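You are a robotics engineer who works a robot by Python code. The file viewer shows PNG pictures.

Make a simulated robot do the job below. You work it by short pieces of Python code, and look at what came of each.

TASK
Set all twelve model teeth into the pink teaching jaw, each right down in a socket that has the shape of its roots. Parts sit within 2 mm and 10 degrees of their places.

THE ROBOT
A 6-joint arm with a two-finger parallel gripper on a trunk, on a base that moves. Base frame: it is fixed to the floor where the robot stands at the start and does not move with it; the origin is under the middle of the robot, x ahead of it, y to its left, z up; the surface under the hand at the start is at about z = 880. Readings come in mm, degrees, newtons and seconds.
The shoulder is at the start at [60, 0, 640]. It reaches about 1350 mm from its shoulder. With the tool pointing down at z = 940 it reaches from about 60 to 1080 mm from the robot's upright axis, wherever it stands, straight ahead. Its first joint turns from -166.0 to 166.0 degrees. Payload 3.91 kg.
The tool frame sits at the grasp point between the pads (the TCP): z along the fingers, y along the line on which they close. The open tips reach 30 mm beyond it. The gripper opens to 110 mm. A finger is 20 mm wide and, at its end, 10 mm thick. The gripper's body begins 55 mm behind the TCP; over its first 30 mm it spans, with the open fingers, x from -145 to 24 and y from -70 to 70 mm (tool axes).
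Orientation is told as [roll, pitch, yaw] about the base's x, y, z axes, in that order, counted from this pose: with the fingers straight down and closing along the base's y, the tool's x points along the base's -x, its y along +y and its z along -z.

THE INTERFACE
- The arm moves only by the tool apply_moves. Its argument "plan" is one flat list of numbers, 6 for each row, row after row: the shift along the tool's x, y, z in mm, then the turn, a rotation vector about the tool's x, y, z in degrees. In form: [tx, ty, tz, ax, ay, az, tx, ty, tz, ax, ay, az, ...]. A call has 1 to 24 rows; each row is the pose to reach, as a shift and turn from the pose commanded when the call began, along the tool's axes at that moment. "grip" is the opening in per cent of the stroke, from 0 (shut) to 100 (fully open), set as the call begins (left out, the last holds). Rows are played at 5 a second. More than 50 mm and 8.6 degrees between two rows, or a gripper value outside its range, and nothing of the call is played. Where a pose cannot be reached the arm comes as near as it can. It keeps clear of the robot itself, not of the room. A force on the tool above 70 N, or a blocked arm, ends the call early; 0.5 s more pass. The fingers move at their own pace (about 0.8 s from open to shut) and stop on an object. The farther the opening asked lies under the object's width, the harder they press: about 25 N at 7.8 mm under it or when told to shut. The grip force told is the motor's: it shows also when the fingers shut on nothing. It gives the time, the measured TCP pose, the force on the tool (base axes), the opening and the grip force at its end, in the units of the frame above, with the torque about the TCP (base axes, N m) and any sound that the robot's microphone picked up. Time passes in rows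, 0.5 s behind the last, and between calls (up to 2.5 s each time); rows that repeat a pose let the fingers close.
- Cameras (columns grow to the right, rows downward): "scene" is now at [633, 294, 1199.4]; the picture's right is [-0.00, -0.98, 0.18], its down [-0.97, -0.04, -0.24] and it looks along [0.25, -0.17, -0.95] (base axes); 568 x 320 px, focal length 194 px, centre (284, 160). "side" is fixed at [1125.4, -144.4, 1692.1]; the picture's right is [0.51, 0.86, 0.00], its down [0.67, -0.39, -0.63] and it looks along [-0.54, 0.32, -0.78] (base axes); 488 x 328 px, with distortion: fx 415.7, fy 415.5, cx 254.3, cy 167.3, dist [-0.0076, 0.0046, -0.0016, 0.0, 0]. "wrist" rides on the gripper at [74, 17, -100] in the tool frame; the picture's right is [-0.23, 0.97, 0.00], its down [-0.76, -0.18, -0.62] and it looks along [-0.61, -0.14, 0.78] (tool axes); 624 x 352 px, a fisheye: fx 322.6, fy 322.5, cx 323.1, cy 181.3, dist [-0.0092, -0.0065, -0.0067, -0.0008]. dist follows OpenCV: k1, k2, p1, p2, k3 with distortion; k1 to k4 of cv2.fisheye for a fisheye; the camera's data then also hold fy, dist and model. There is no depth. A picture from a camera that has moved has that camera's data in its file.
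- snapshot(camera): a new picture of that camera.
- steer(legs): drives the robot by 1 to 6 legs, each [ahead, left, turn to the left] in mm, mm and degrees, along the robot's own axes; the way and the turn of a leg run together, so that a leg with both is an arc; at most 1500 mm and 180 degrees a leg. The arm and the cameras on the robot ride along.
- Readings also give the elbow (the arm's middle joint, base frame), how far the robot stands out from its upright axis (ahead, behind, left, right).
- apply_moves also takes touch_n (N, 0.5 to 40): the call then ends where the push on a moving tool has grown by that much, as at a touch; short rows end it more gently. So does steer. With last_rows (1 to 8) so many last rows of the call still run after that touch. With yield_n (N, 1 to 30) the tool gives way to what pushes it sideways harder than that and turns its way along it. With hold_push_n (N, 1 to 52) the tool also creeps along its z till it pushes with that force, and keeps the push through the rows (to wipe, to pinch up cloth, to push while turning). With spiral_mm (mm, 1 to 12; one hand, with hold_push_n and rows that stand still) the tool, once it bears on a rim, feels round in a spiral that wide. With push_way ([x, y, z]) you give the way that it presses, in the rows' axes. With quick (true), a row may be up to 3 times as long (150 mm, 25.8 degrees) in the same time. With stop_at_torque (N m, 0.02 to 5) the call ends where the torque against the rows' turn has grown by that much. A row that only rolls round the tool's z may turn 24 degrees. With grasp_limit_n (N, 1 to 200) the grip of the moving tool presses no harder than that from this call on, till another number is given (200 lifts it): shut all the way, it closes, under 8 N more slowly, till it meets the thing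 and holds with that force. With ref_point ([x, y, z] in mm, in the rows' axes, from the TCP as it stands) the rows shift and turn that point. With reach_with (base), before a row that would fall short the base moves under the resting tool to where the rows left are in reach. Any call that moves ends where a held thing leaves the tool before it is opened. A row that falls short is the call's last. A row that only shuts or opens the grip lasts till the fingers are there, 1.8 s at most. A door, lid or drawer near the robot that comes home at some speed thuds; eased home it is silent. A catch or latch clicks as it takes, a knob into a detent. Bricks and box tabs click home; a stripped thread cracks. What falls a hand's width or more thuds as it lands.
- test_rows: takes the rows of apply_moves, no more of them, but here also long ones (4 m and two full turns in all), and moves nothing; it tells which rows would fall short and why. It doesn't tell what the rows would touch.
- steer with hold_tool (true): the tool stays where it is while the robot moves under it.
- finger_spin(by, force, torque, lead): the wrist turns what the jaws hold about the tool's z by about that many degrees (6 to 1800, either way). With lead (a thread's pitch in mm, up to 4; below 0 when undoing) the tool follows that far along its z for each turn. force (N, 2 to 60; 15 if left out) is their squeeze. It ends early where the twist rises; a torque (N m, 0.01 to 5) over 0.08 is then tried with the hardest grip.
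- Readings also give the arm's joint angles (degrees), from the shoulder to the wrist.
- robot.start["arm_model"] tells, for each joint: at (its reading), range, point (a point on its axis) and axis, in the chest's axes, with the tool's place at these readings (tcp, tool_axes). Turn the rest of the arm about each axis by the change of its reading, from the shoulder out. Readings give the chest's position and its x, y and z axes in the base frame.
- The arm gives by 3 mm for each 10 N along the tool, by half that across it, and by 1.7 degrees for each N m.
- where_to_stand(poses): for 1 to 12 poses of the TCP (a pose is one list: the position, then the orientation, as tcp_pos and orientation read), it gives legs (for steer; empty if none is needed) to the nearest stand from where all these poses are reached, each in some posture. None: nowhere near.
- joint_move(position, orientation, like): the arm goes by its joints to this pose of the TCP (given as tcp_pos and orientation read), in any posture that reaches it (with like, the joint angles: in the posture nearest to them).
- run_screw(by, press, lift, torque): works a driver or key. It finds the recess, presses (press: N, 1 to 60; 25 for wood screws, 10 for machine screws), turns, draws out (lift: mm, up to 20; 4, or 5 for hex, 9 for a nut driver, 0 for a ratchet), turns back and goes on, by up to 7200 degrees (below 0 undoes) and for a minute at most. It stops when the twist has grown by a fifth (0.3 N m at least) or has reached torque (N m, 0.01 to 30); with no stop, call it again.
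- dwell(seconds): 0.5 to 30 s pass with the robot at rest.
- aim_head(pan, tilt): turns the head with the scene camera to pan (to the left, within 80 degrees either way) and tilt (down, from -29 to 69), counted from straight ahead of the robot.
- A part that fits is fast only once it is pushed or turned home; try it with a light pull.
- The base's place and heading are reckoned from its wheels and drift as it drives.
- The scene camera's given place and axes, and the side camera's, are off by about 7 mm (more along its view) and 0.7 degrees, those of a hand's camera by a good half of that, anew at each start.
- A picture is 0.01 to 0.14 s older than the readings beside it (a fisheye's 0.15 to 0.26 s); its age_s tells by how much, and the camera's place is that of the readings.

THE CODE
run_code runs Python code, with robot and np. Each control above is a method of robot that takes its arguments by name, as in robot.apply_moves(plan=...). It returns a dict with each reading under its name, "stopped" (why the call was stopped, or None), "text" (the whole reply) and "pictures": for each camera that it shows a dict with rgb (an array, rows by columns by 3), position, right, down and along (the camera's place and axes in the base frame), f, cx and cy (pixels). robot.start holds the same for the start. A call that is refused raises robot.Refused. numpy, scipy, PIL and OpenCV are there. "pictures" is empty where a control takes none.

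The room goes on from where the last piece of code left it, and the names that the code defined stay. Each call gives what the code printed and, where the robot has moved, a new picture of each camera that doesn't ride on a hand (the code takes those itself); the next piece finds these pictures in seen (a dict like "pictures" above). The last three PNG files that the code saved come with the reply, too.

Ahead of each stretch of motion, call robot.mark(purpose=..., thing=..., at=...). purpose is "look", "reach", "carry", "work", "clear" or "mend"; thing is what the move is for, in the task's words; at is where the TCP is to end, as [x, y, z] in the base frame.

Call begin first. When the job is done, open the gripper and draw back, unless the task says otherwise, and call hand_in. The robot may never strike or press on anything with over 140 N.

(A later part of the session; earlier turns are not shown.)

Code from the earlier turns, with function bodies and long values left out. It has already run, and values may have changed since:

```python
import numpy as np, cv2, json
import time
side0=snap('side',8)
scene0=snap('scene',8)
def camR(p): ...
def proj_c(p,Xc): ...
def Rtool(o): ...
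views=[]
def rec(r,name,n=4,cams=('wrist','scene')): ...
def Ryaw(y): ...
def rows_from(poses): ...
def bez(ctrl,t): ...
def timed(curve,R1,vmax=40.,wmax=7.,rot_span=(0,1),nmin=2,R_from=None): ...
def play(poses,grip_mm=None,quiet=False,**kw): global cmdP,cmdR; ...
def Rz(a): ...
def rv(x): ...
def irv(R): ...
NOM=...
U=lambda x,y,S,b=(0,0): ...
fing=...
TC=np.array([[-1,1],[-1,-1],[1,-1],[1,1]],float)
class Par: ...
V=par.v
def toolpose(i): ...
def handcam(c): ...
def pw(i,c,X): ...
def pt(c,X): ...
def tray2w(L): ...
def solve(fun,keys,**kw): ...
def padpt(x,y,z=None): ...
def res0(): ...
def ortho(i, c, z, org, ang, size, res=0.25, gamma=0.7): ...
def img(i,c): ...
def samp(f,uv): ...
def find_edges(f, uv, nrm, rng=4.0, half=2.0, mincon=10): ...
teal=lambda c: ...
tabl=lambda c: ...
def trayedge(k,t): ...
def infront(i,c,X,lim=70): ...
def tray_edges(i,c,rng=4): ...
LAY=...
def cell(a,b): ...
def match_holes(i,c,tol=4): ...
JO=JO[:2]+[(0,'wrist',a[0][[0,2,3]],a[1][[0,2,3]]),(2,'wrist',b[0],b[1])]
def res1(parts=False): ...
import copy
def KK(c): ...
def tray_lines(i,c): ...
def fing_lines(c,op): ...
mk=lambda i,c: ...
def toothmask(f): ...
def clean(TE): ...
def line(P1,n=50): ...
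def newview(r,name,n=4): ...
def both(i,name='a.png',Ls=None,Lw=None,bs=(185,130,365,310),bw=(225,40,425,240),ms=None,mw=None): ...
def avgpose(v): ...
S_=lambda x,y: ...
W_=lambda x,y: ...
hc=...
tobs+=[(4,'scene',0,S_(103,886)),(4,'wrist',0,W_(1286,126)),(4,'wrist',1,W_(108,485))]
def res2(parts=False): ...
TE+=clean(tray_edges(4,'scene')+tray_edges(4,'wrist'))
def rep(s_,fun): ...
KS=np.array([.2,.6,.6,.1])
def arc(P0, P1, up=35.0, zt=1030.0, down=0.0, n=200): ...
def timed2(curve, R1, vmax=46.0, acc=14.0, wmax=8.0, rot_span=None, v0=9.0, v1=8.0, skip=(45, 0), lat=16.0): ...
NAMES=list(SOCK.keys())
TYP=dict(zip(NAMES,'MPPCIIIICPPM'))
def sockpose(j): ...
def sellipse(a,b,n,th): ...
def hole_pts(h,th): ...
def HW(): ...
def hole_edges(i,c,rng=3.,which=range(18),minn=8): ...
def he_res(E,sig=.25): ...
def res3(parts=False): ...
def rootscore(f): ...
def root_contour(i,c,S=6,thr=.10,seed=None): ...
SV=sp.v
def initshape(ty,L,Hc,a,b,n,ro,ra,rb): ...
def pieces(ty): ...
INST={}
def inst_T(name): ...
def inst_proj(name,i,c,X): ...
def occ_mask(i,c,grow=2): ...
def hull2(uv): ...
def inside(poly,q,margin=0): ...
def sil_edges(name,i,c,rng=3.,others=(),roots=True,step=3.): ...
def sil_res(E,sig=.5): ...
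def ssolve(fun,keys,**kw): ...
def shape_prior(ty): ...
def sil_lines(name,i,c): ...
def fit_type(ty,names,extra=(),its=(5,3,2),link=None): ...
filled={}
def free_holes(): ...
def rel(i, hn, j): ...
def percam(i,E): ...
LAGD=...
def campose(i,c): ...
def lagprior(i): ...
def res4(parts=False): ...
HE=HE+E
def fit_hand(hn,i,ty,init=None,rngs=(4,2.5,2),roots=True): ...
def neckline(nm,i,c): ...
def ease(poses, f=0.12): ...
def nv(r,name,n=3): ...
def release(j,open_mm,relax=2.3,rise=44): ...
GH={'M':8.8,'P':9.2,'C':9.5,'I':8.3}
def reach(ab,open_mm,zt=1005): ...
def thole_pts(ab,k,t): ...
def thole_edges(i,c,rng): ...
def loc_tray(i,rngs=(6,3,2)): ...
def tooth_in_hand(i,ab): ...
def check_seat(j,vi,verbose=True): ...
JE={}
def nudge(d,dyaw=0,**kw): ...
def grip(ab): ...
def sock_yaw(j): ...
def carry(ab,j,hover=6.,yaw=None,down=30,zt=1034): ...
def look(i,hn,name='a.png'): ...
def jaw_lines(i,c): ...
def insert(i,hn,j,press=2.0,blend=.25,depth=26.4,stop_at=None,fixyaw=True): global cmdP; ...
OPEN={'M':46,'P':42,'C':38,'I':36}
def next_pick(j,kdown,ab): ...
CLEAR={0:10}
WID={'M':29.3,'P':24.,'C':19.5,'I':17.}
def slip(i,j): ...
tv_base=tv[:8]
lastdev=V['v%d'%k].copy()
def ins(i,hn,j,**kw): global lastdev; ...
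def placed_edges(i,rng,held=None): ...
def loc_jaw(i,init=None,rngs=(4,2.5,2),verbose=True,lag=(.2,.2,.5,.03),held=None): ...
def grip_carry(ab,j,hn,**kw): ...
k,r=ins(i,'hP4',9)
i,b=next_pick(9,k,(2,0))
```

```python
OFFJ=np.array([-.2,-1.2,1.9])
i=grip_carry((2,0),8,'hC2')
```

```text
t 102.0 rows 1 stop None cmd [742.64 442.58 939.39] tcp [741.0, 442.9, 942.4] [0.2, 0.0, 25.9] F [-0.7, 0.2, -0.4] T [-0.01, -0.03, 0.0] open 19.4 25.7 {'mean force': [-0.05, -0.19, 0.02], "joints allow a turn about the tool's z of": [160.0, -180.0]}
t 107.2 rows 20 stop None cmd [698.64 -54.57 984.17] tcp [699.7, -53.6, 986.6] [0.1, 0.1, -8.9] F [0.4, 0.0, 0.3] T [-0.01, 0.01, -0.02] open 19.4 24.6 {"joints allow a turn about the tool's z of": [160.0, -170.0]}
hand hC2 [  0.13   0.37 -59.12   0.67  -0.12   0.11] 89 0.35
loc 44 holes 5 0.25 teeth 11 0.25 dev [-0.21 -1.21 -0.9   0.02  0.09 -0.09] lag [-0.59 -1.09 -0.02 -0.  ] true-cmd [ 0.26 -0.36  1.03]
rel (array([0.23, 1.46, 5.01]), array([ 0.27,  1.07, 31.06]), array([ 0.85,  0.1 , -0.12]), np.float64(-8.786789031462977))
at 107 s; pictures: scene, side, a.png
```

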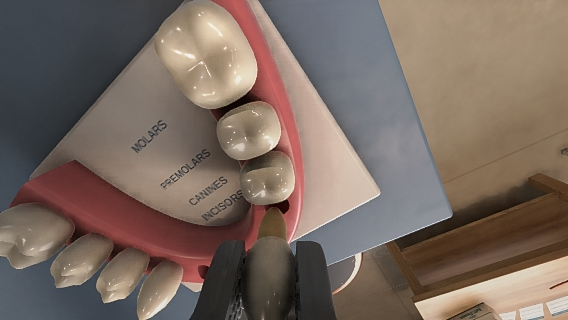

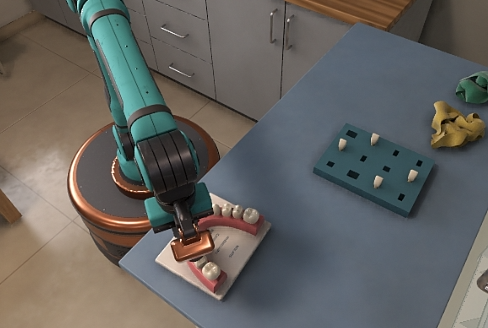

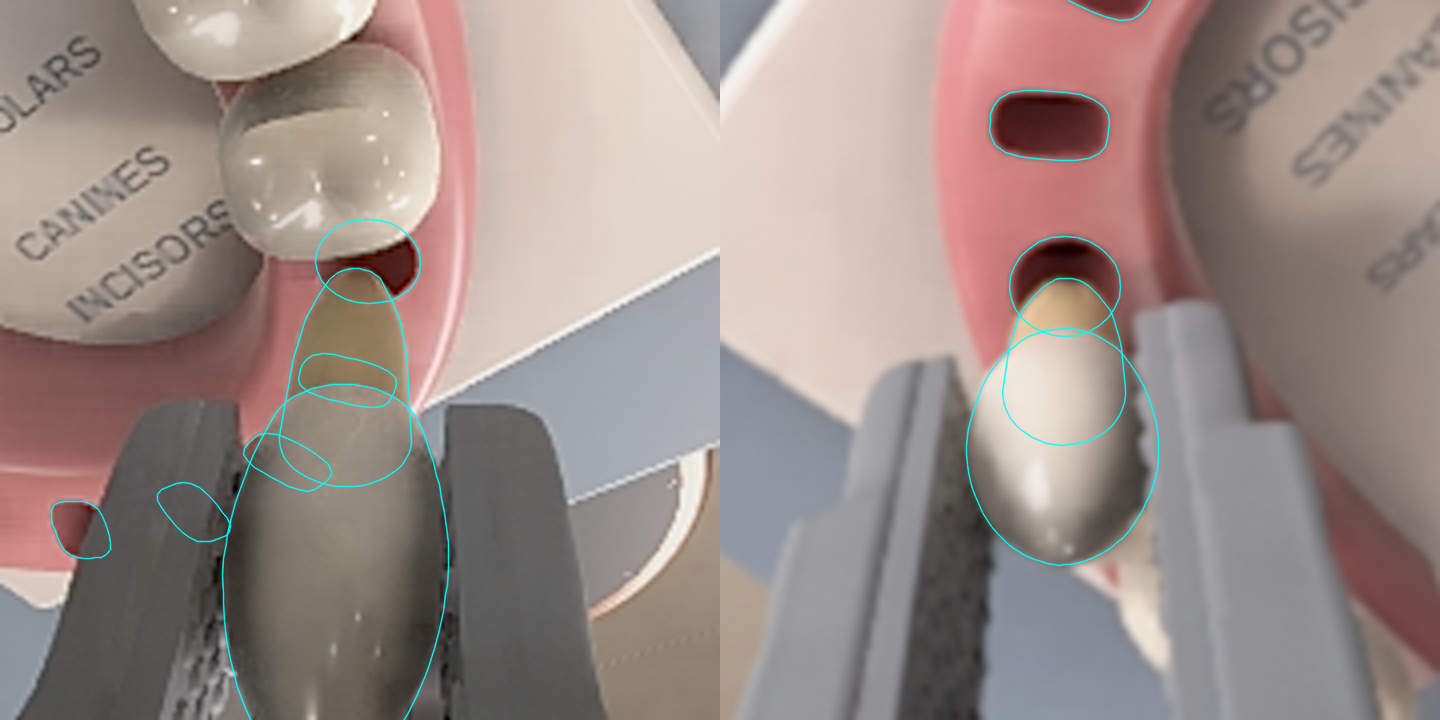

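```python
def fingertop(i):
    f=img(i,'scene'); op=views[i]['opening']/2; out=[]
    for sg in (1,-1):
        X=np.array([[-9.5,sg*(op+y),29.9] for y in (2,2.5,3,3.5,4)]); uv=pt('scene',X)
        q,ok,ci,co=find_edges(f,uv,np.tile([0,-1.],(5,1)),5,mincon=6); out.append(np.median((q-uv)[ok,1]) if ok.any() else np.nan)
        X=np.array([[-9.5,sg*(op+10),z] for z in (24,22,20,18,16)]); uv=pt('scene',X)
        q,ok,ci,co=find_edges(f,uv,np.tile([-sg*1.,0],(5,1)),6,mincon=6); out.append(np.median((q-uv)[ok,0]) if ok.any() else np.nan)
    return np.array(out)
for n,v in enumerate(views):
    if n==0: continue
    Rt_=camR(v['wrist'])@NOM['wrist'][0].T; Rs=Rt_.T@camR(v['scene'])
    print(n,v['name'],v['r']['head pan, tilt'],irv(Rs@NOM['scene'][0].T),fingertop(n))
```

```text
1 aimed [0.0, 25.0] [-0.01  0.02  0.03] [-0.04 -1.03  1.56  0.83]
2 in1 [0.0, 25.1] [ 0.02 -0.01 -0.03] [-0.64 -1.98 -0.52  2.05]
3 in2 [0.0, 25.1] [-0.04 -0.04 -0.04] [-0.98 -2.05 -1.12  2.39]
4 pre M1 [0.0, 25.1] [-0.02  0.1  -0.04] [-0.91 -2.09 -1.22  2.39]
5 grip M1 [0.0, 25.1] [ 0.09  0.03 -0.01] [-0.9  -2.37 -0.99  2.66]
6 carry M1 [0.0, 25.1] [-0.07 -0.05 -0.01] [-1.28 -2.45 -1.13  3.  ]
7 mouth M1 [0.0, 25.1] [-0.06  0.04  0.06] [-1.28 -2.44 -1.1   2.96]
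8 down M1 [0.0, 25.1] [-0.01 -0.   -0.05] [-1.23 -2.46 -1.12  3.02]
9 press M1 [0.0, 25.1] [-0.01 -0.   -0.05] [-1.29 -2.45 -1.12  3.02]
10 clear ML [0.0, 25.1] [ 0.03  0.03 -0.05] [-1.42 -2.48 -1.21  3.58]
11 pre t1+0 [0.0, 25.1] [ 0.06 -0.02 -0.03] [-0.87 -2.41 -1.15  2.5 ]
12 pre2 t1+0 [0.0, 25.1] [ 0.05 -0.05 -0.04] [-0.87 -2.47 -1.1   2.47]
13 grip t1+0 [0.0, 25.1] [-0.04 -0.   -0.02] [-0.99 -2.3  -0.93  2.57]
14 hover P2L [0.0, 25.1] [-0.17 -0.   -0.01] [-1.6  -2.25 -1.76  3.56]
15 down P2L [0.0, 25.1] [0.1  0.06 0.06] [ 4.54 -2.32  3.9   3.3 ]
16 clear P2L [0.0, 25.1] [-0.02 -0.01 -0.01] [-1.59 -2.58 -1.56  3.69]
17 pre t2+1 [0.0, 25.1] [-0.07 -0.    0.03] [-0.91 -2.45 -1.12  2.88]
18 grip t2+1 [0.0, 25.1] [ 0.03 -0.05  0.04] [-0.98 -2.81 -0.98  3.18]
19 hover P1L [0.0, 25.1] [ 0.05 -0.01  0.  ] [-1.83 -2.69 -1.85  3.79]
20 down P1L [0.0, 25.1] [ 0.05 -0.    0.01] [ 0.51 -2.61  2.29  3.98]
21 clear P1L [0.0, 25.1] [0.06 0.03 0.02] [-1.71 -2.35 -1.94  3.5 ]
22 pre t0-1 [0.0, 25.1] [ 0.03 -0.1   0.02] [-0.86 -2.22 -1.13  2.47]
23 grip t0-1 [0.0, 25.1] [-0.02 -0.01 -0.05] [-1.01 -2.37 -0.95  2.99]
24 hover CL [0.0, 25.1] [-0.01  0.04 -0.05] [-2.02 -1.66 -1.86  4.48]
25 down CL [0.0, 25.1] [-0.01 -0.01  0.08] [ 1.58 -1.82 -1.47  4.9 ]
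26 clear CL [0.0, 25.1] [-0.05  0.04 -0.02] [-2.3  -1.95 -1.96  4.49]
27 pre t1-1 [0.0, 25.1] [-0.    0.02 -0.03] [-1.1  -1.76 -1.11  2.47]
28 grip t1-1 [0.0, 25.1] [ 0.04 -0.02  0.01] [-0.9  -2.12 -0.99  2.51]
29 hover MR [0.0, 25.1] [-0.06  0.04  0.03] [-0.77 -2.   -0.69  2.33]
30 down MR [0.0, 25.1] [0.03 0.02 0.05] [-0.8  -2.   -0.9   2.34]
31 clear MR [0.0, 25.1] [ 0.02  0.03 -0.01] [-0.63 -1.86 -0.97  2.22]
32 pre t3-1 [0.0, 25.1] [-0.06 -0.    0.04] [  nan -2.1  -1.09  2.29]
33 grip t3-1 [0.0, 25.1] [-0.12  0.02 -0.07] [-1.03 -2.47 -0.98  2.88]
34 hover P2R [0.0, 25.1] [-0.06 -0.01 -0.02] [-3.19 -2.39 -0.63  2.49]
35 down P2R [0.0, 25.1] [0.08 0.05 0.05] [  nan -2.26 -0.72  2.5 ]
36 clear P2R [0.0, 25.1] [-0.02  0.01 -0.03] [-0.6  -1.55 -0.18  1.83]
37 pre t3+1 [0.0, 25.1] [-0.   -0.01 -0.02] [-0.87 -2.05 -1.08  2.39]
38 grip t3+1 [0.0, 25.1] [ 0.06  0.08 -0.01] [-0.98 -2.06 -1.01  2.42]
39 hover P1R [0.0, 25.1] [-0.01 -0.02  0.06] [-0.32 -1.1   0.01  2.03]
40 down P1R [0.0, 25.1] [0.08 0.02 0.02] [-0.37 -1.78 -0.01  2.02]
41 clear P1R [0.0, 25.1] [-0.03  0.02 -0.01] [-0.62 -1.6  -2.99  1.63]
42 pre t2+0 [0.0, 25.1] [0.   0.05 0.07] [-0.84 -2.1  -1.1   2.37]
43 grip t2+0 [0.0, 25.1] [-0.01  0.13 -0.02] [-0.99 -2.48 -0.96  2.83]
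44 hover CR [0.0, 25.1] [ 0.05 -0.05  0.06] [ 0.08 -1.57 -3.46  1.92]
at 107 s; pictures: none, as the robot has not moved
```

```python
V['w_wrist']=np.zeros(3); V['w_scene']=np.zeros(3)
def handcam(c,i):
    d=V[c]; R,t=NOM[c]; Rw=views[i]['R']
    return rv(Rw.T@V['w_'+c])@R@rv(d[3:]),t+R@d[:3]
def campose(i,c):
    if c in ('side','scene0'):
        p=side0 if c=='side' else scene0; R=camR(p); d=V[c]
        return (rv(V['w_scene']) if c=='scene0' else np.eye(3))@R@rv(d[3:]),p['position']+R@d[:3]
    Rt_,Pt_=toolpose(i); R,t=handcam(c,i)
    if c=='wrist' and 'l%d'%i in V:
        l=V['l%d'%i]; Pt_=Pt_+l[:3]; Rt_=Rz(l[3])@Rt_
    return Rt_@R,Pt_+Rt_@t
CUR=[2]
def pt(c,X,i=None):
    R,C=handcam(c,CUR[0] if i is None else i); return proj_c(KK(c),(np.atleast_2d(X)-C)@R)
def inst_proj(name,i,c,X):
    R,t=inst_T(name); Y=X@R.T+t
    return pt(c,Y,i) if INST[name][1]=='hand' else pw(i,c,Y)
_occ=occ_mask
def occ_mask(i,c,grow=2):
    CUR[0]=i; return _occ(i,c,grow)
def fe_pts(c,sg,kind,op):
    x=-9.5 if c=='scene' else 9.5
    if kind==0: return np.array([[x,sg*(op+y),29.9] for y in (2,2.5,3,3.5,4)])
    return np.array([[x,sg*(op+10.8 if c=='scene' else op+10.3),z] for z in (22,20,18,16,14)])
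FE=[]
for n,v in enumerate(views):
    if n<2 or v['name'].split()[0] in('down','press'): continue
    for c in ('scene','wrist'):
        for sg in (1,-1):
            for kind in (0,1):
                X=fe_pts(c,sg,kind,v['opening']/2); uv=pt(c,X,n); tg=uv[-1]-uv[0]; nn=np.array([-tg[1],tg[0]])/np.linalg.norm(tg)
                nn*=np.sign((pt(c,X+([0,0,1] if kind==0 else [0,sg,0]),n)-uv)[0]@nn)
                q,ok,ci,co=find_edges(img(n,c),uv,np.tile(nn,(5,1)),3.5,mincon=14)
                if ok.sum()>=4 and np.std((q-uv)[ok]@nn)<.3: FE.append((n,c,sg,kind,X[ok].mean(0),q[ok].mean(0),nn))
V['feo']=np.zeros((2,2,2))
def fe_res(): return np.array([((pt(c,X,n)[0]-q)@nn+V['feo'][int(c=='wrist'),int(sg>0),kind])/(.15 if kind==0 else .35) for n,c,sg,kind,X,q,nn in FE])
s_=solve(fe_res,['feo'],loss='soft_l1'); print(len(FE),s_.cost)
s_=solve(lambda:np.r_[fe_res(),V['w_wrist']/.7,V['w_scene']/.7],['feo','w_wrist','w_scene'],loss='soft_l1'); print(s_.cost,V['w_wrist'],V['w_scene'],np.median(np.abs(fe_res())))
for c in ('wrist','scene'): print(c,'old error in world at yaw 26',Ryaw(26)@NOM[c][0]@V[c][3:])
```

```text
250 169.18373925786773
84.08099292720959 [ 0.   -0.04  0.11] [-0.45 -0.13  0.29] 0.48759973260941
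wrist old error in world at yaw 26 [ 0.16  0.18 -0.09]
scene old error in world at yaw 26 [ 0.66 -0.04  0.34]
at 107 s; pictures: none, as the robot has not moved
```

```python
V['t_wrist']=np.zeros(2); V['t_scene']=np.zeros(2); V['w_wrist'][:]=0; V['w_scene'][:]=0
def handcam(c,i):
    d=V[c]; R,t=NOM[c]; Rw=views[i]['R']
    return rv(Rw.T@V['w_'+c])@R@rv(d[3:]),t+R@d[:3]+Rw.T@np.r_[V['t_'+c],0]
jv=[n for n in JE if views[n]['name'].split()[0] in('hover','clear')]; print(jv)
HE2=[(i_,c,h,t[::2],q[::2],n[::2]) for m in jv for i_,c,h,t,q,n in JE[m] if len(t)>=12]+[(i_,c,h,t[::2],q[::2],n[::2]) for i_,c,h,t,q,n in HE]
from collections import defaultdict
def he_fast_setup(E):
    g=defaultdict(list)
    for e in E: g[(e[0],e[1])].append(e)
    return [(i_,c,np.concatenate([np.full(len(e[3]),e[2]) for e in es]),np.concatenate([np.round(e[3]/(2*np.pi)*28).astype(int) for e in es]),np.vstack([e[4] for e in es]),np.vstack([e[5] for e in es])) for (i_,c),es in g.items()]
HF=he_fast_setup(HE2); th28=np.linspace(0,2*np.pi,28,endpoint=False)
def he_fast():
    A=np.array([hole_pts(h,th28) for h in range(18)])
    return np.concatenate([(((pw(i_,c,A[h,t])-q)*n).sum(1)+V['eb'][int(c=='wrist')])/.4 for i_,c,h,t,q,n in HF])
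fv=lambda c,y:(0 if c=='wrist' else 1) if abs(y)>50 else 2
use=[0,1,2,3,4,6,7]+jv
def res5(parts=False):
    r={}
    r['fing']=np.concatenate([(pt(c,padpt(x,y),fv(c,y))[0]-uv)/.6 for c,(x,y),uv in fing])
    r['tc']=np.concatenate([(pw(i,c,tray2w(np.r_[TC[k]*V['tray'][4:6],0]))[0]-uv)/.9 for i,c,k,uv in tobs])
    r['hc']=np.concatenate([(pw(i,c,tray2w(cell(*ab)+np.r_[np.array(sg)*V['h'+LAY[ab]],0]))[0]-uv)/(.4 if c=='scene' else .7) for i,c,ab,sg,uv in hc])
    r['te']=np.concatenate([((pw(i,c,trayedge(k,t))-q)*n).sum(1)/(.25*np.sqrt(max(len(t),3)/3)) for i,c,k,t,q,n in TE])
    X=HW(); r['jo']=np.concatenate([((pw(i,c,X[ids])-q)/.25).ravel() for i,c,ids,q in JO])
    r['he']=he_fast(); r['fe']=fe_res()/1.5
    p=[V[k]/[7,7,10,.7,.7,.7] for k in ('scene','scene0','side')]
    p+=[(V['scene']-V['scene0'])/[2,2,2,.3,.3,.3],V['wrist']/[4,4,5,.4,.4,.4],(V['pad']-[9.5,0.8,30])/[1,.7,.4],(V['tray'][4:6]-V['pitch']*[2,1.5])/.2]
    p+=[(V['v%d'%i]-([-.6,-1.5,-.3,0,0,0] if i>5 else 0))/[.5,.5,.5,.08,.08,.1] for i in use]
    p+=[V['l%d'%i]/[.3,.5,1,.04] for i in jv]+[lagprior(i) for i in LAGD]
    p+=[V['eb']/.3,[V['sock'][:,0].mean(),V['sock'][3,2]-37.1]]
    p+=[V['w_'+c]/[.7,.7,.01] for c in('wrist','scene')]+[V['t_'+c]/2 for c in('wrist','scene')]
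    r['prior']=np.concatenate(p)
    r['k']=np.concatenate([(V['k_'+c]-[0,-.25,-.25,0])/KS for c in ('wrist','scene','side')])
    return r if parts else np.concatenate(list(r.values()))
keys=['wrist','scene','scene0','side','tray','pad','pitch','k_wrist','k_scene','jaw','sock','eb','feo','w_wrist','w_scene','t_wrist','t_scene']+['v%d'%i for i in use]+['l%d'%i for i in jv+list(LAGD)]
Vback=copy.deepcopy(V); t=time.time(); print(.5*(res5()**2).sum(),time.time()-t)
s_=solve(res5,keys,loss='soft_l1',f_scale=1.2,max_nfev=6); print(time.time()-t)
print(s_.cost,{k:(len(x),float(np.sqrt((x**2).mean()).round(2))) for k,x in res5(True).items()})
for k in keys: print(k,np.round(V[k],2).tolist())
```

```text
[10, 14, 16, 19, 21, 24, 26, 29, 31, 34, 36, 39, 41, 44]
1072.0976291051688 0.04351210594177246
37.74929642677307
306.3189260858641 {'fing': (30, 0.96), 'tc': (40, 0.68), 'hc': (76, 0.53), 'te': (413, 0.31), 'jo': (90, 0.3), 'he': (3049, 0.34), 'fe': (250, 0.82), 'prior': (256, 0.52), 'k': (12, 0.37)}
wrist [0.34, 1.81, 2.84, 0.18, 0.1, 0.21]
scene [5.58, -6.58, 1.5, 0.32, -0.47, -0.58]
scene0 [5.79, -5.81, 1.57, 0.2, -0.39, -0.54]
side [-0.91, 2.52, 3.26, 0.02, -0.28, 0.31]
tray [715.86, 429.98, 903.01, 26.05, 120.13, 90.18]
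pad [9.47, 1.06, 30.04]
pitch [60.13]
k_wrist [-0.04, -0.25, -0.08, -0.09]
k_scene [-0.1, -0.15, -0.6, 0.03]
jaw [690.56, -6.59, 921.15, 28.28]
sock [[57.54, 74.17, 8.45], [27.94, 67.94, 15.73], [5.13, 59.78, 24.1], [-16.39, 47.28, 37.04], [-32.85, 30.44, 55.26], [-41.43, 10.76, 77.56]]
eb [-0.28, -0.44]
feo [[[0.43, 1.37], [0.8, -1.08]], [[0.49, 0.56], [0.53, 1.25]]]
w_wrist [-0.02, -0.08, -0.0]
w_scene [-0.08, -0.05, -0.0]
t_wrist [-0.07, 0.12]
t_scene [0.15, -0.72]
v0 [0.46, 0.34, 0.15, 0.02, -0.03, 0.05]
v1 [0.08, 0.2, 0.17, 0.03, -0.01, 0.01]
v2 [0.03, -0.19, 0.26, 0.0, -0.0, 0.02]
v3 [-0.36, -0.18, -0.26, -0.01, 0.06, -0.02]
v4 [0.06, 0.14, -0.35, 0.01, 0.01, 0.04]
v6 [-0.5, -1.43, -0.39, 0.02, -0.01, 0.01]
v7 [-0.77, -0.82, 0.35, 0.01, 0.05, 0.0]
v10 [-0.48, -1.48, 0.13, 0.03, -0.05, 0.04]
v14 [-0.56, -1.5, -0.47, 0.06, 0.01, 0.04]
v16 [-0.29, -2.24, -0.46, 0.02, 0.0, 0.02]
v19 [-0.85, -1.9, -0.42, 0.02, -0.05, 0.02]
v21 [-0.87, -1.67, -0.62, -0.0, 0.01, -0.06]
v24 [-0.35, -1.76, -0.32, 0.02, -0.02, 0.01]
v26 [-0.79, -1.53, -0.77, 0.02, -0.0, -0.0]
v29 [-0.5, -1.88, -0.26, 0.0, 0.02, -0.04]
v31 [-0.93, -1.47, -0.41, 0.01, 0.01, -0.04]
v34 [-0.52, -1.17, 0.17, 0.0, -0.0, 0.01]
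v36 [-0.77, -1.16, -0.23, 0.01, 0.01, 0.01]
v39 [-0.2, -1.29, -0.28, -0.0, -0.01, 0.06]
v41 [-0.61, -1.3, -0.11, 0.0, -0.01, 0.0]
v44 [-0.55, -1.46, -0.56, -0.0, 0.01, 0.05]
l10 [0.07, -0.16, -0.54, -0.01]
l14 [0.21, -0.65, 1.38, -0.01]
l16 [0.21, -0.42, -0.56, -0.0]
l19 [0.09, -0.09, 0.48, 0.01]
l21 [0.17, -0.21, -0.42, -0.01]
l24 [0.15, 0.01, 0.53, 0.0]
l26 [0.05, 0.09, -0.27, -0.0]
l29 [-0.0, -0.21, 0.3, -0.0]
l31 [-0.01, -0.12, -0.15, -0.0]
l34 [0.08, -0.98, 0.11, -0.0]
l36 [-0.18, -0.23, -1.01, 0.0]
l39 [-0.11, -0.23, 0.11, 0.01]
l41 [0.01, -0.19, -0.89, 0.0]
l44 [-0.27, -0.93, -0.02, 0.0]
l2 [-0.15, -0.03, -0.03, 0.06]
l3 [0.01, -0.17, 2.98, -0.32]
l4 [-0.14, -0.04, 1.56, 0.0]
l6 [0.01, -0.17, 0.47, -0.0]
l7 [0.01, -0.01, 1.45, -0.01]
at 107 s; pictures: none, as the robot has not moved
```

```python
for j in filled: check_seat(j,[CLEAR[j]])
i=44
fit_hand('hC2',i,'C'); loc_jaw(i,held='hC2',lag=(.25,.5,.8,.03)); tip,neck,rot,a=rel(i,'hC2',8); print(tip,neck,rot)
STEADY=np.array([-.1,-.8,2.4])
if np.hypot(*tip[:2])<2.5: k,r=ins(i,'hC2',8,fixyaw=False)
```

```text
seat sML [ -0.18   0.07 -26.34  -0.55   0.09  -0.19] 102 0.21
seat sP2L [ -0.01   0.07 -26.09  -0.03   0.23   0.68] 49 0.22
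seat sP1L [ -0.07   0.03 -26.43   0.58  -0.05  -0.51] 53 0.29
seat sCL [ -0.25   0.36 -26.41   1.1    1.43  -1.51] 60 0.23
seat sMR [ -0.2    0.06 -26.16  -0.71   0.     0.55] 94 0.18
seat sP2R [  0.03  -0.23 -26.26  -0.52   0.61  -1.15] 48 0.21
seat sP1R [  0.31  -0.01 -26.2   -0.97   0.25  -1.22] 69 0.2
hand hC2 [  0.23   0.25 -59.37   0.8   -0.12   0.17] 88 0.34
loc 44 holes 5 0.24 teeth 11 0.24 dev [-0.55 -1.16 -0.89  0.01  0.11 -0.02] lag [-0.1  -1.32 -0.04 -0.01] true-cmd [-0.09 -0.31  1.04]
[-0.15  1.54  4.7 ] [-0.1   1.1  30.74] [ 0.97  0.12 -0.07]
t 109.4 rows 10 stop None cmd [698.58 -55.46 949.72] tcp [697.6, -54.3, 955.6] [0.2, -0.1, -9.0] F [0.3, -0.1, 6.6] T [-0.06, 0.01, 0.02] open 19.4 24.7 {"joints allow a turn about the tool's z of": [160.0, -170.0]}
loc 45 holes 3 0.16 teeth 11 0.36 dev [-0.18 -0.81 -0.67 -0.02  0.05 -0.01] lag [-0.   -0.63 -0.08 -0.01] true-cmd [-0.45 -0.45  4.37]
rel (array([ -0.15,   0.4 , -26.43]), array([-0.21, -0.02, -0.39]), array([ 0.92, -0.14, -0.1 ])) slip [('scene', 0.81, [-0.05, -0.21]), ('wrist', 0.87, [0.43, 0.3])]
at 109 s; pictures: scene, side, a.png
```

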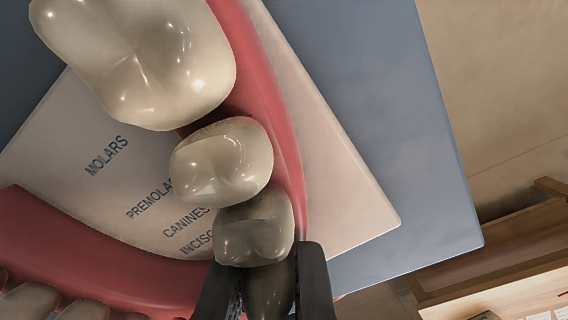

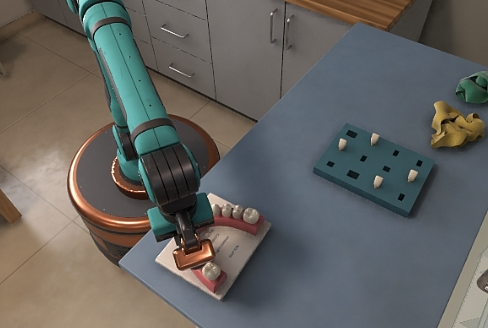

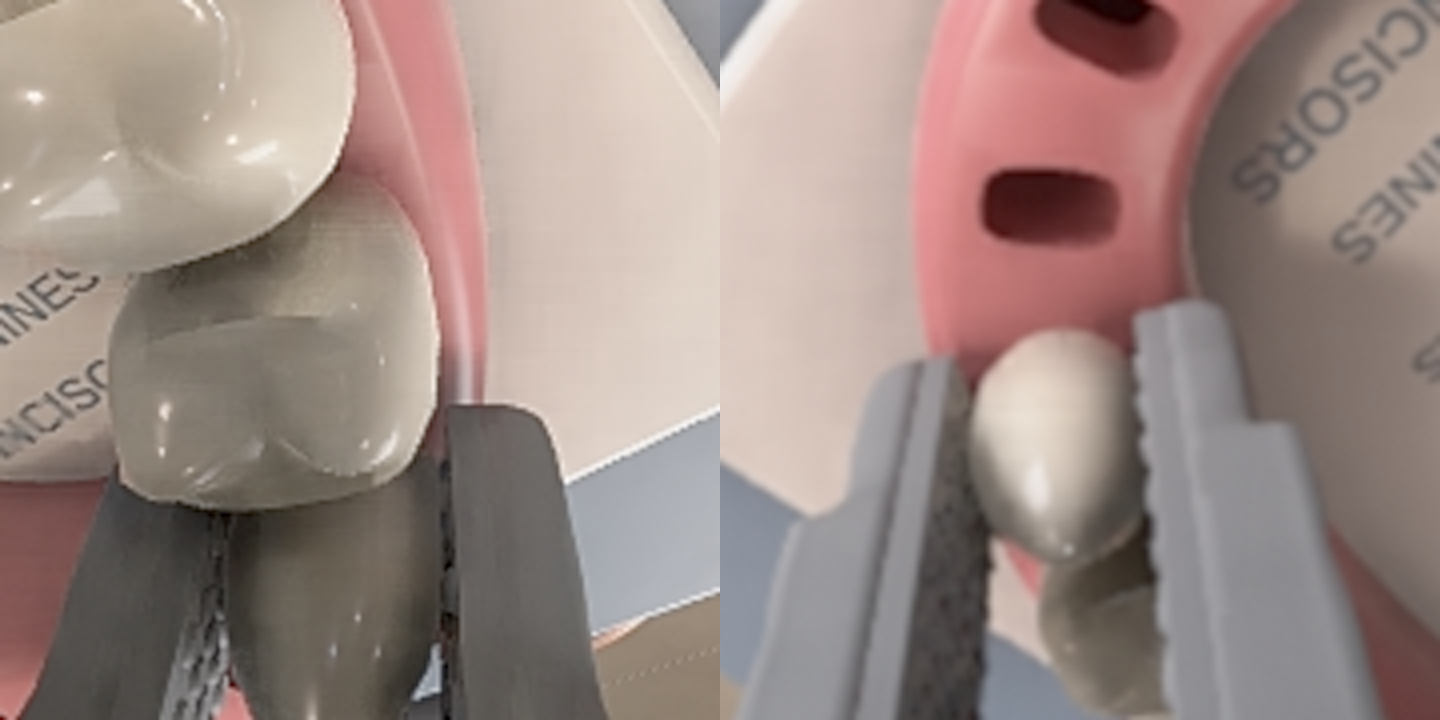

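```python
for j in (4,5):
    S0,a=sockpose(j)
    for n in (j-1,j+1):
        ty=TYP[NAMES[n]]; P,an=sockpose(n); X=((pieces(ty)[0]-[0,0,26.2])@Rz(an).T+P-S0)@Rz(a)
        m=np.abs(X[:,1])>8; print(NAMES[j],NAMES[n],'finger room',(np.abs(X[m,0]).min()-10).round(2))
OFF=np.array([0.2,0.8,2.85]); GH['I']=8.4; OPEN['I']=34
i,b=next_pick(8,k,(2,-1))
```

```text
I2L CL finger room 3.88
I2L I1L finger room 2.47
I1L I2L finger room 2.48
I1L I1R finger room 2.24
t 111.3 rows 7 stop None cmd [698.58 -55.46 993.72] tcp [697.6, -54.8, 994.7] [0.2, 0.0, -9.0] F [0.1, 0.1, -0.1] T [-0.02, -0.02, -0.01] open 34.3 0.1 {"joints allow a turn about the tool's z of": [160.0, -170.0]}
loc 46 holes 4 0.13 teeth 13 0.25 dev [ 0.23 -1.26 -0.22  0.04  0.06  0.05] lag [-0.02 -0.35 -1.2  -0.01] true-cmd [-0.04 -1.06  1.37]
seat sCR [ -0.08  -0.38 -26.59   0.02   0.11   1.13] 67 0.25
t 115.4 rows 16 stop None cmd [769.07 388.36 938.56] tcp [768.8, 389.5, 942.4] [0.0, -0.2, 25.7] F [-0.5, 0.6, 0.3] T [0.02, 0.0, 0.0] open 34.3 0.1 {"joints allow a turn about the tool's z of": [170.0, -170.0]}
tray loc 47 4 4 30 0.56 dev [ 0.49 -0.21 -0.83 -0.01 -0.03  0.19] true-cmd [0.5  1.36 2.12]
cell in hand [ -0.69  -0.35 -37.67] bulge [ -0.71  -0.53 -22.75] rot [0.56 0.22 1.87] 98 0.25
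at 115 s; pictures: scene, side, a.png, b.png
```

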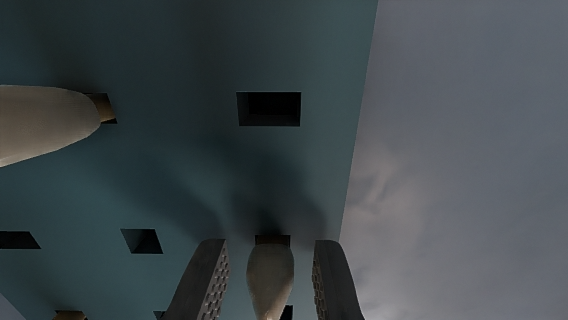

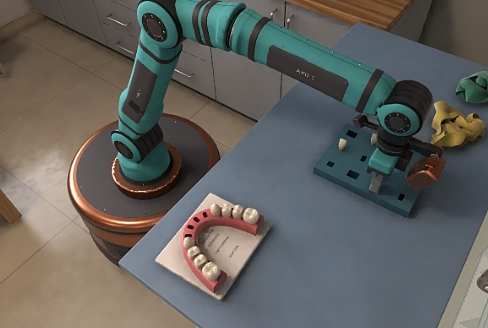

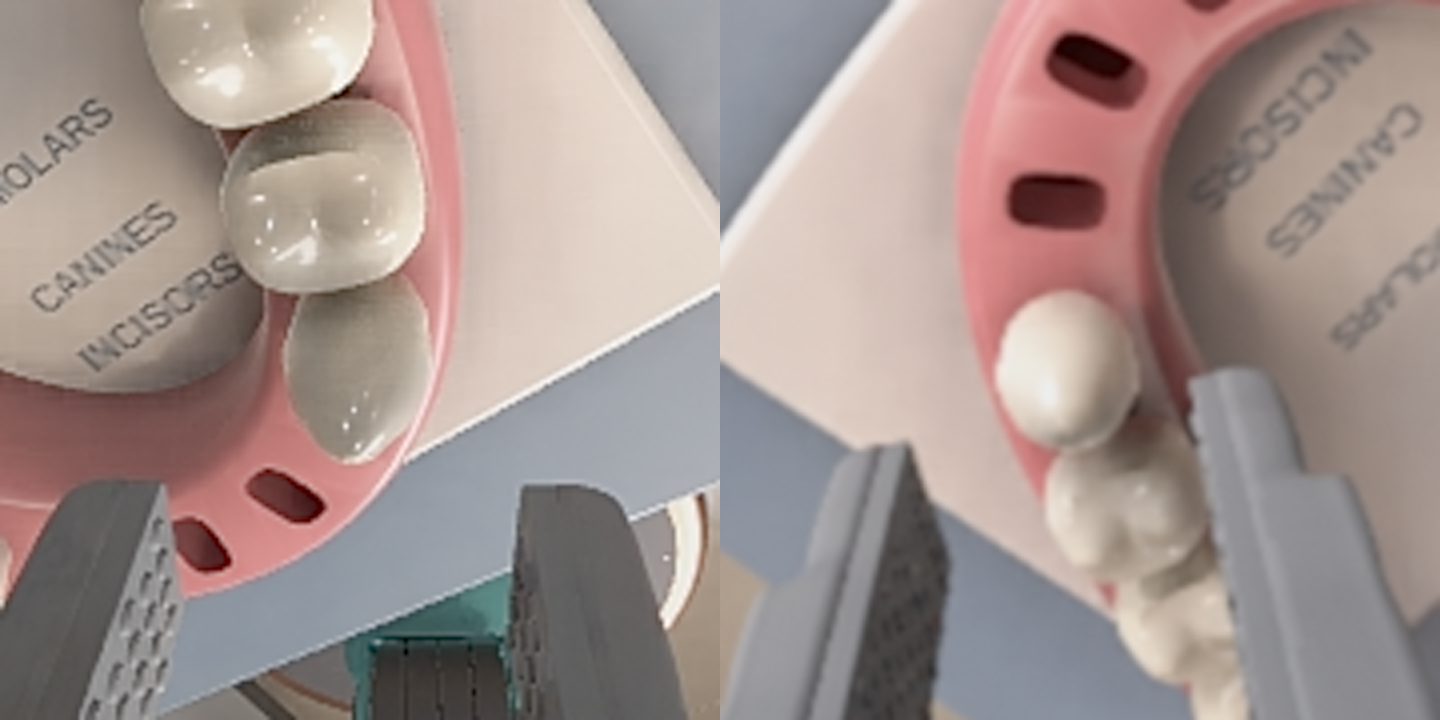

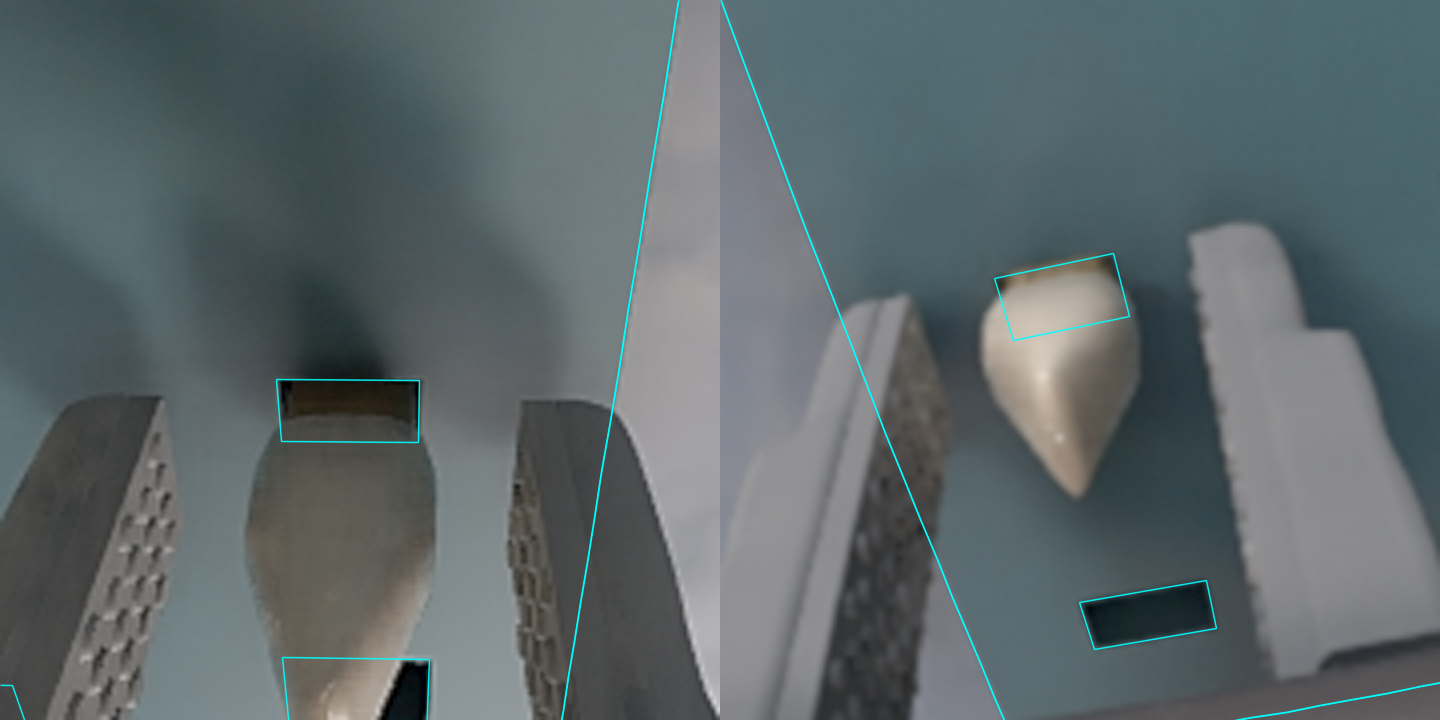

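```python
ipre=i; OFFJ=np.array([-.2,-.9,1.7])
i=grip_carry((2,-1),7,'hI1')
if views[i]['name'].startswith('hover'):
    tv=tv_base+[(ipre,'scene'),(ipre,'wrist'),(12,'scene'),(12,'wrist')]
    fit_type('I',['t%d%+d'%ab for ab,t_ in LAY.items() if t_=='I'],[('hI1',i)],its=(3,2))
    loc_jaw(i,held='hI1',lag=(.25,.5,.8,.03))
    print(rel(i,'hI1',7)); look(i,'hI1')
```

```text
t 116.2 rows 1 stop None cmd [769.07 388.36 938.56] tcp [768.9, 389.1, 941.8] [0.0, -0.1, 25.7] F [0.4, -0.4, 0.7] T [0.0, -0.01, 0.0] open 16.5 25.1 {'mean force': [0.16, -0.2, 0.09], "joints allow a turn about the tool's z of": [170.0, -170.0]}
t 120.6 rows 18 stop None cmd [676.25 -48.06 984.45] tcp [675.0, -48.9, 985.6] [0.1, 0.0, -27.1] F [0.3, 0.1, -0.1] T [0.0, 0.02, -0.02] open 16.5 25.0 {"joints allow a turn about the tool's z of": [150.0, -190.0]}
hand hI1 [ -0.59   0.45 -58.31   1.03  -0.03   2.19] 87 0.29
loc 49 holes 5 0.22 teeth 14 0.29 dev [ 0.23 -1.   -0.06  0.02  0.01  0.06] lag [-0.21 -0.34  0.09  0.  ] true-cmd [ 0.   -1.69  1.55]
rel (array([-0.13, -0.07,  6.54]), array([-0.1 , -0.58, 32.36]), array([1.13, 0.05, 2.16]), np.float64(-26.986978121655515))
I 953 0.2 {'Id': [25.88, 27.13, 2.83, 0.0, 4.31, 7.07], 'Ia': [6.1, 7.29, 7.89, 8.34, 8.46, 8.59, 8.57, 8.28, 7.76], 'Ib': [8.28, 9.33, 9.3, 8.67, 6.45, 4.52, 2.9, 1.94, 1.32], 'Ir': [0.36, 0.54, 0.73, 0.91, 0.96, 1.0], 't2-1': [-0.13, -0.07, 0.0, 0.21, -0.05, 0.97], 't0+0': [-0.06, 0.16, -0.07, 0.15, 0.02, 0.59], 't3+0': [-0.01, -0.07, -0.03, 0.48, -0.03, 0.22], 't1+1': [0.09, -0.05, 0.14, -0.01, -0.12, -0.07], 'hI1': [-0.47, 0.4, -58.28, 0.97, -0.14, 1.86]}
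loc 49 holes 5 0.22 teeth 14 0.29 dev [ 0.22 -0.99 -0.08  0.03  0.01  0.06] lag [-0.21 -0.36  0.12  0.  ] true-cmd [-0.   -1.68  1.52]
(array([-0.02, -0.1 ,  6.54]), array([-0.04, -0.59, 32.42]), array([ 1.07, -0.06,  1.82]), np.float64(-26.986978121655515))
at 121 s; pictures: scene, side, a.png
```

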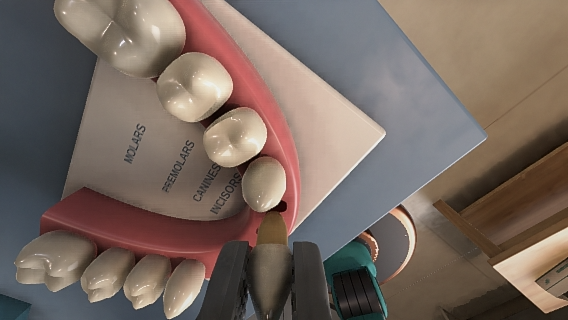

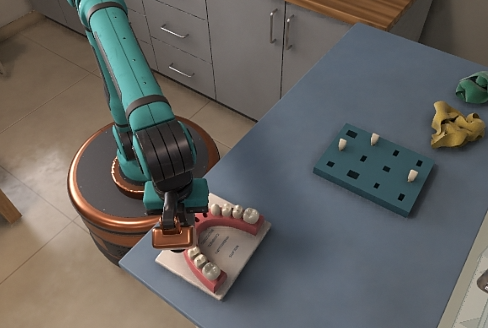

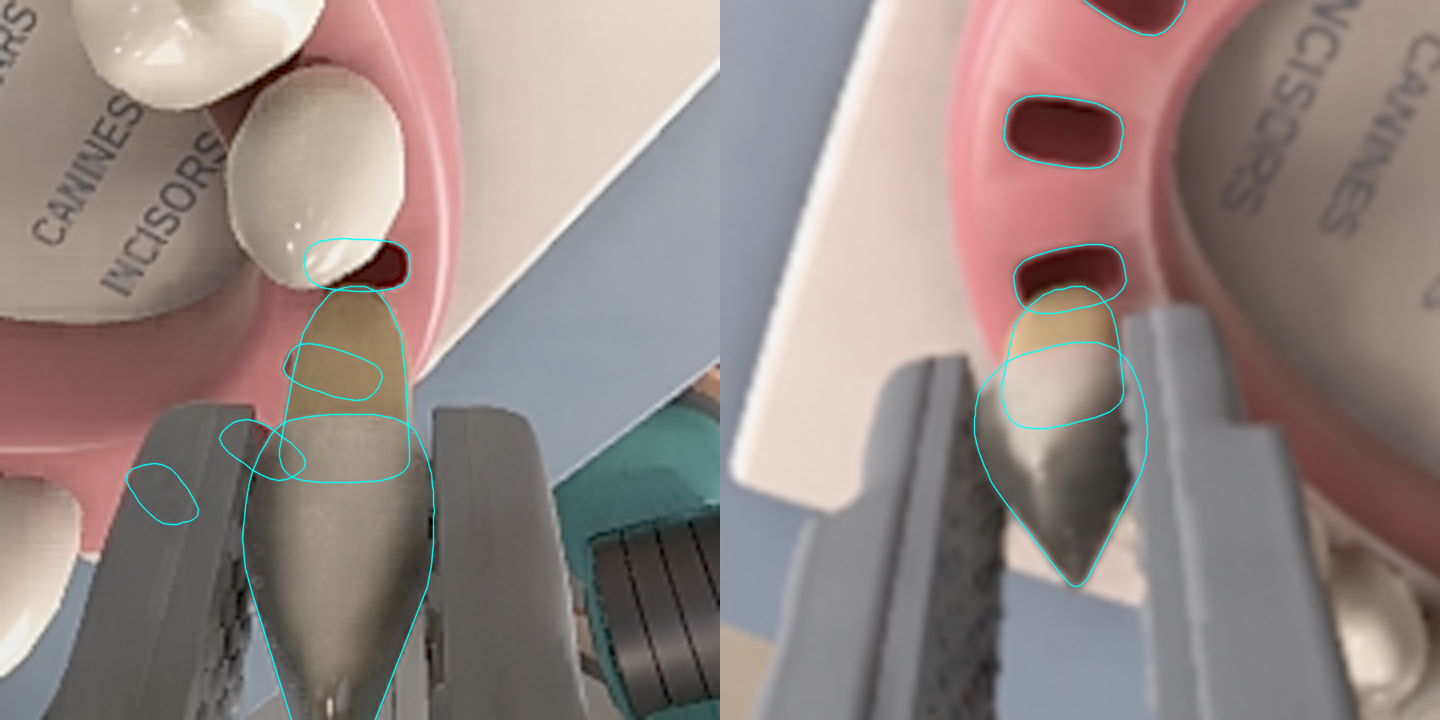

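```python
SV['hI1'][5]*=.5; STEADY=np.array([-.15,-.75,2.3])
k,r=ins(i,'hI1',7)
```

```text
t 122.8 rows 10 stop None cmd [676.58 -48.4  948.73] tcp [675.5, -48.0, 952.7] [0.0, 0.0, -28.1] F [-0.1, -1.3, 6.8] T [-0.08, 0.01, 0.0] open 16.5 25.2 {"joints allow a turn about the tool's z of": [140.0, -190.0]}
loc 50 holes 4 0.22 teeth 11 0.39 dev [ 0.56 -0.52  0.27 -0.06  0.01  0.02] lag [-0.3  -0.42 -0.1  -0.01] true-cmd [ 0.01 -0.06  4.51]
rel (array([ -0.2 ,   1.01, -26.19]), array([-0.27,  0.61, -0.32]), array([ 0.88, -0.15, -0.13])) slip [('scene', 0.45, [0.81, -2.74]), ('wrist', 0.83, [0.14, 0.27])]
at 123 s; pictures: scene, side, a.png
```

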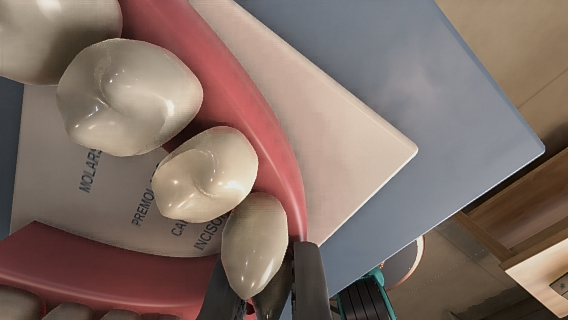

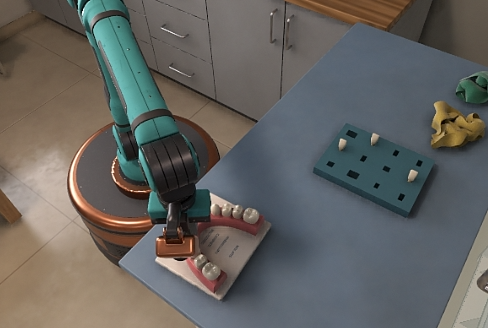

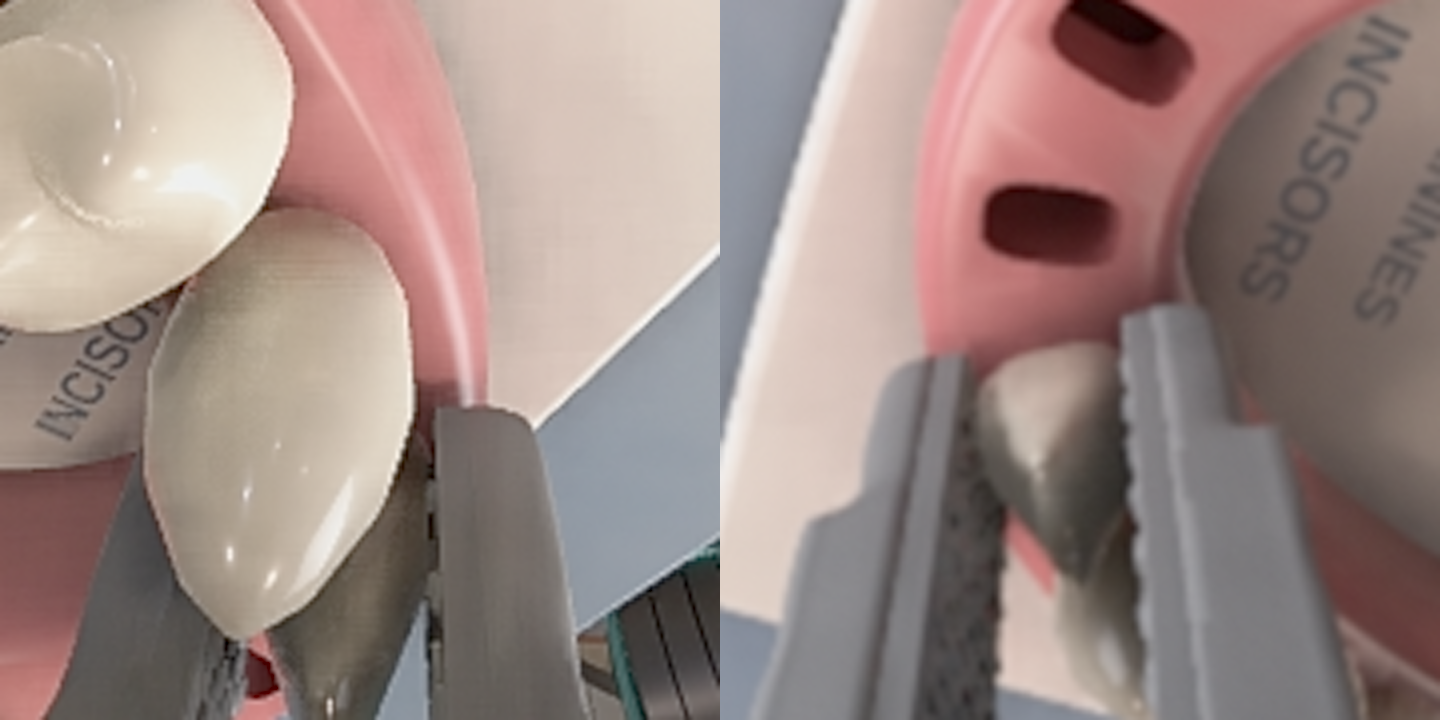

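```python
i,b=next_pick(7,k,(3,0))
```

```text
t 124.7 rows 7 stop None cmd [676.58 -48.4  992.73] tcp [676.6, -47.4, 994.6] [0.2, 0.1, -28.0] F [-0.5, -0.2, -0.4] T [-0.02, 0.01, -0.02] open 34.4 0.1 {"joints allow a turn about the tool's z of": [140.0, -190.0]}
loc 51 holes 6 0.16 teeth 14 0.26 dev [ 0.18 -0.95 -0.26 -0.    0.01  0.06] lag [-0.22 -0.36 -0.8  -0.  ] true-cmd [ 0.24 -0.36  1.02]
seat sI2R [  0.08   0.13 -26.13  -0.31  -0.4   -0.56] 58 0.14
t 129.2 rows 18 stop None cmd [796.69 468.78 938.56] tcp [796.8, 470.3, 941.4] [0.2, -0.1, 25.9] F [-0.1, -0.4, -0.7] T [-0.04, -0.02, -0.02] open 34.4 0.0 {"joints allow a turn about the tool's z of": [160.0, -170.0]}
tray loc 52 2 4 23 0.33 dev [ 0.34 -0.41 -0.5   0.02  0.1   0.14] true-cmd [0.87 1.36 2.52]
cell in hand [ -0.85  -0.39 -38.07] bulge [ -0.92  -0.56 -23.15] rot [ 0.32 -0.07  1.82] 94 0.18
at 129 s; pictures: scene, side, a.png, b.png
```

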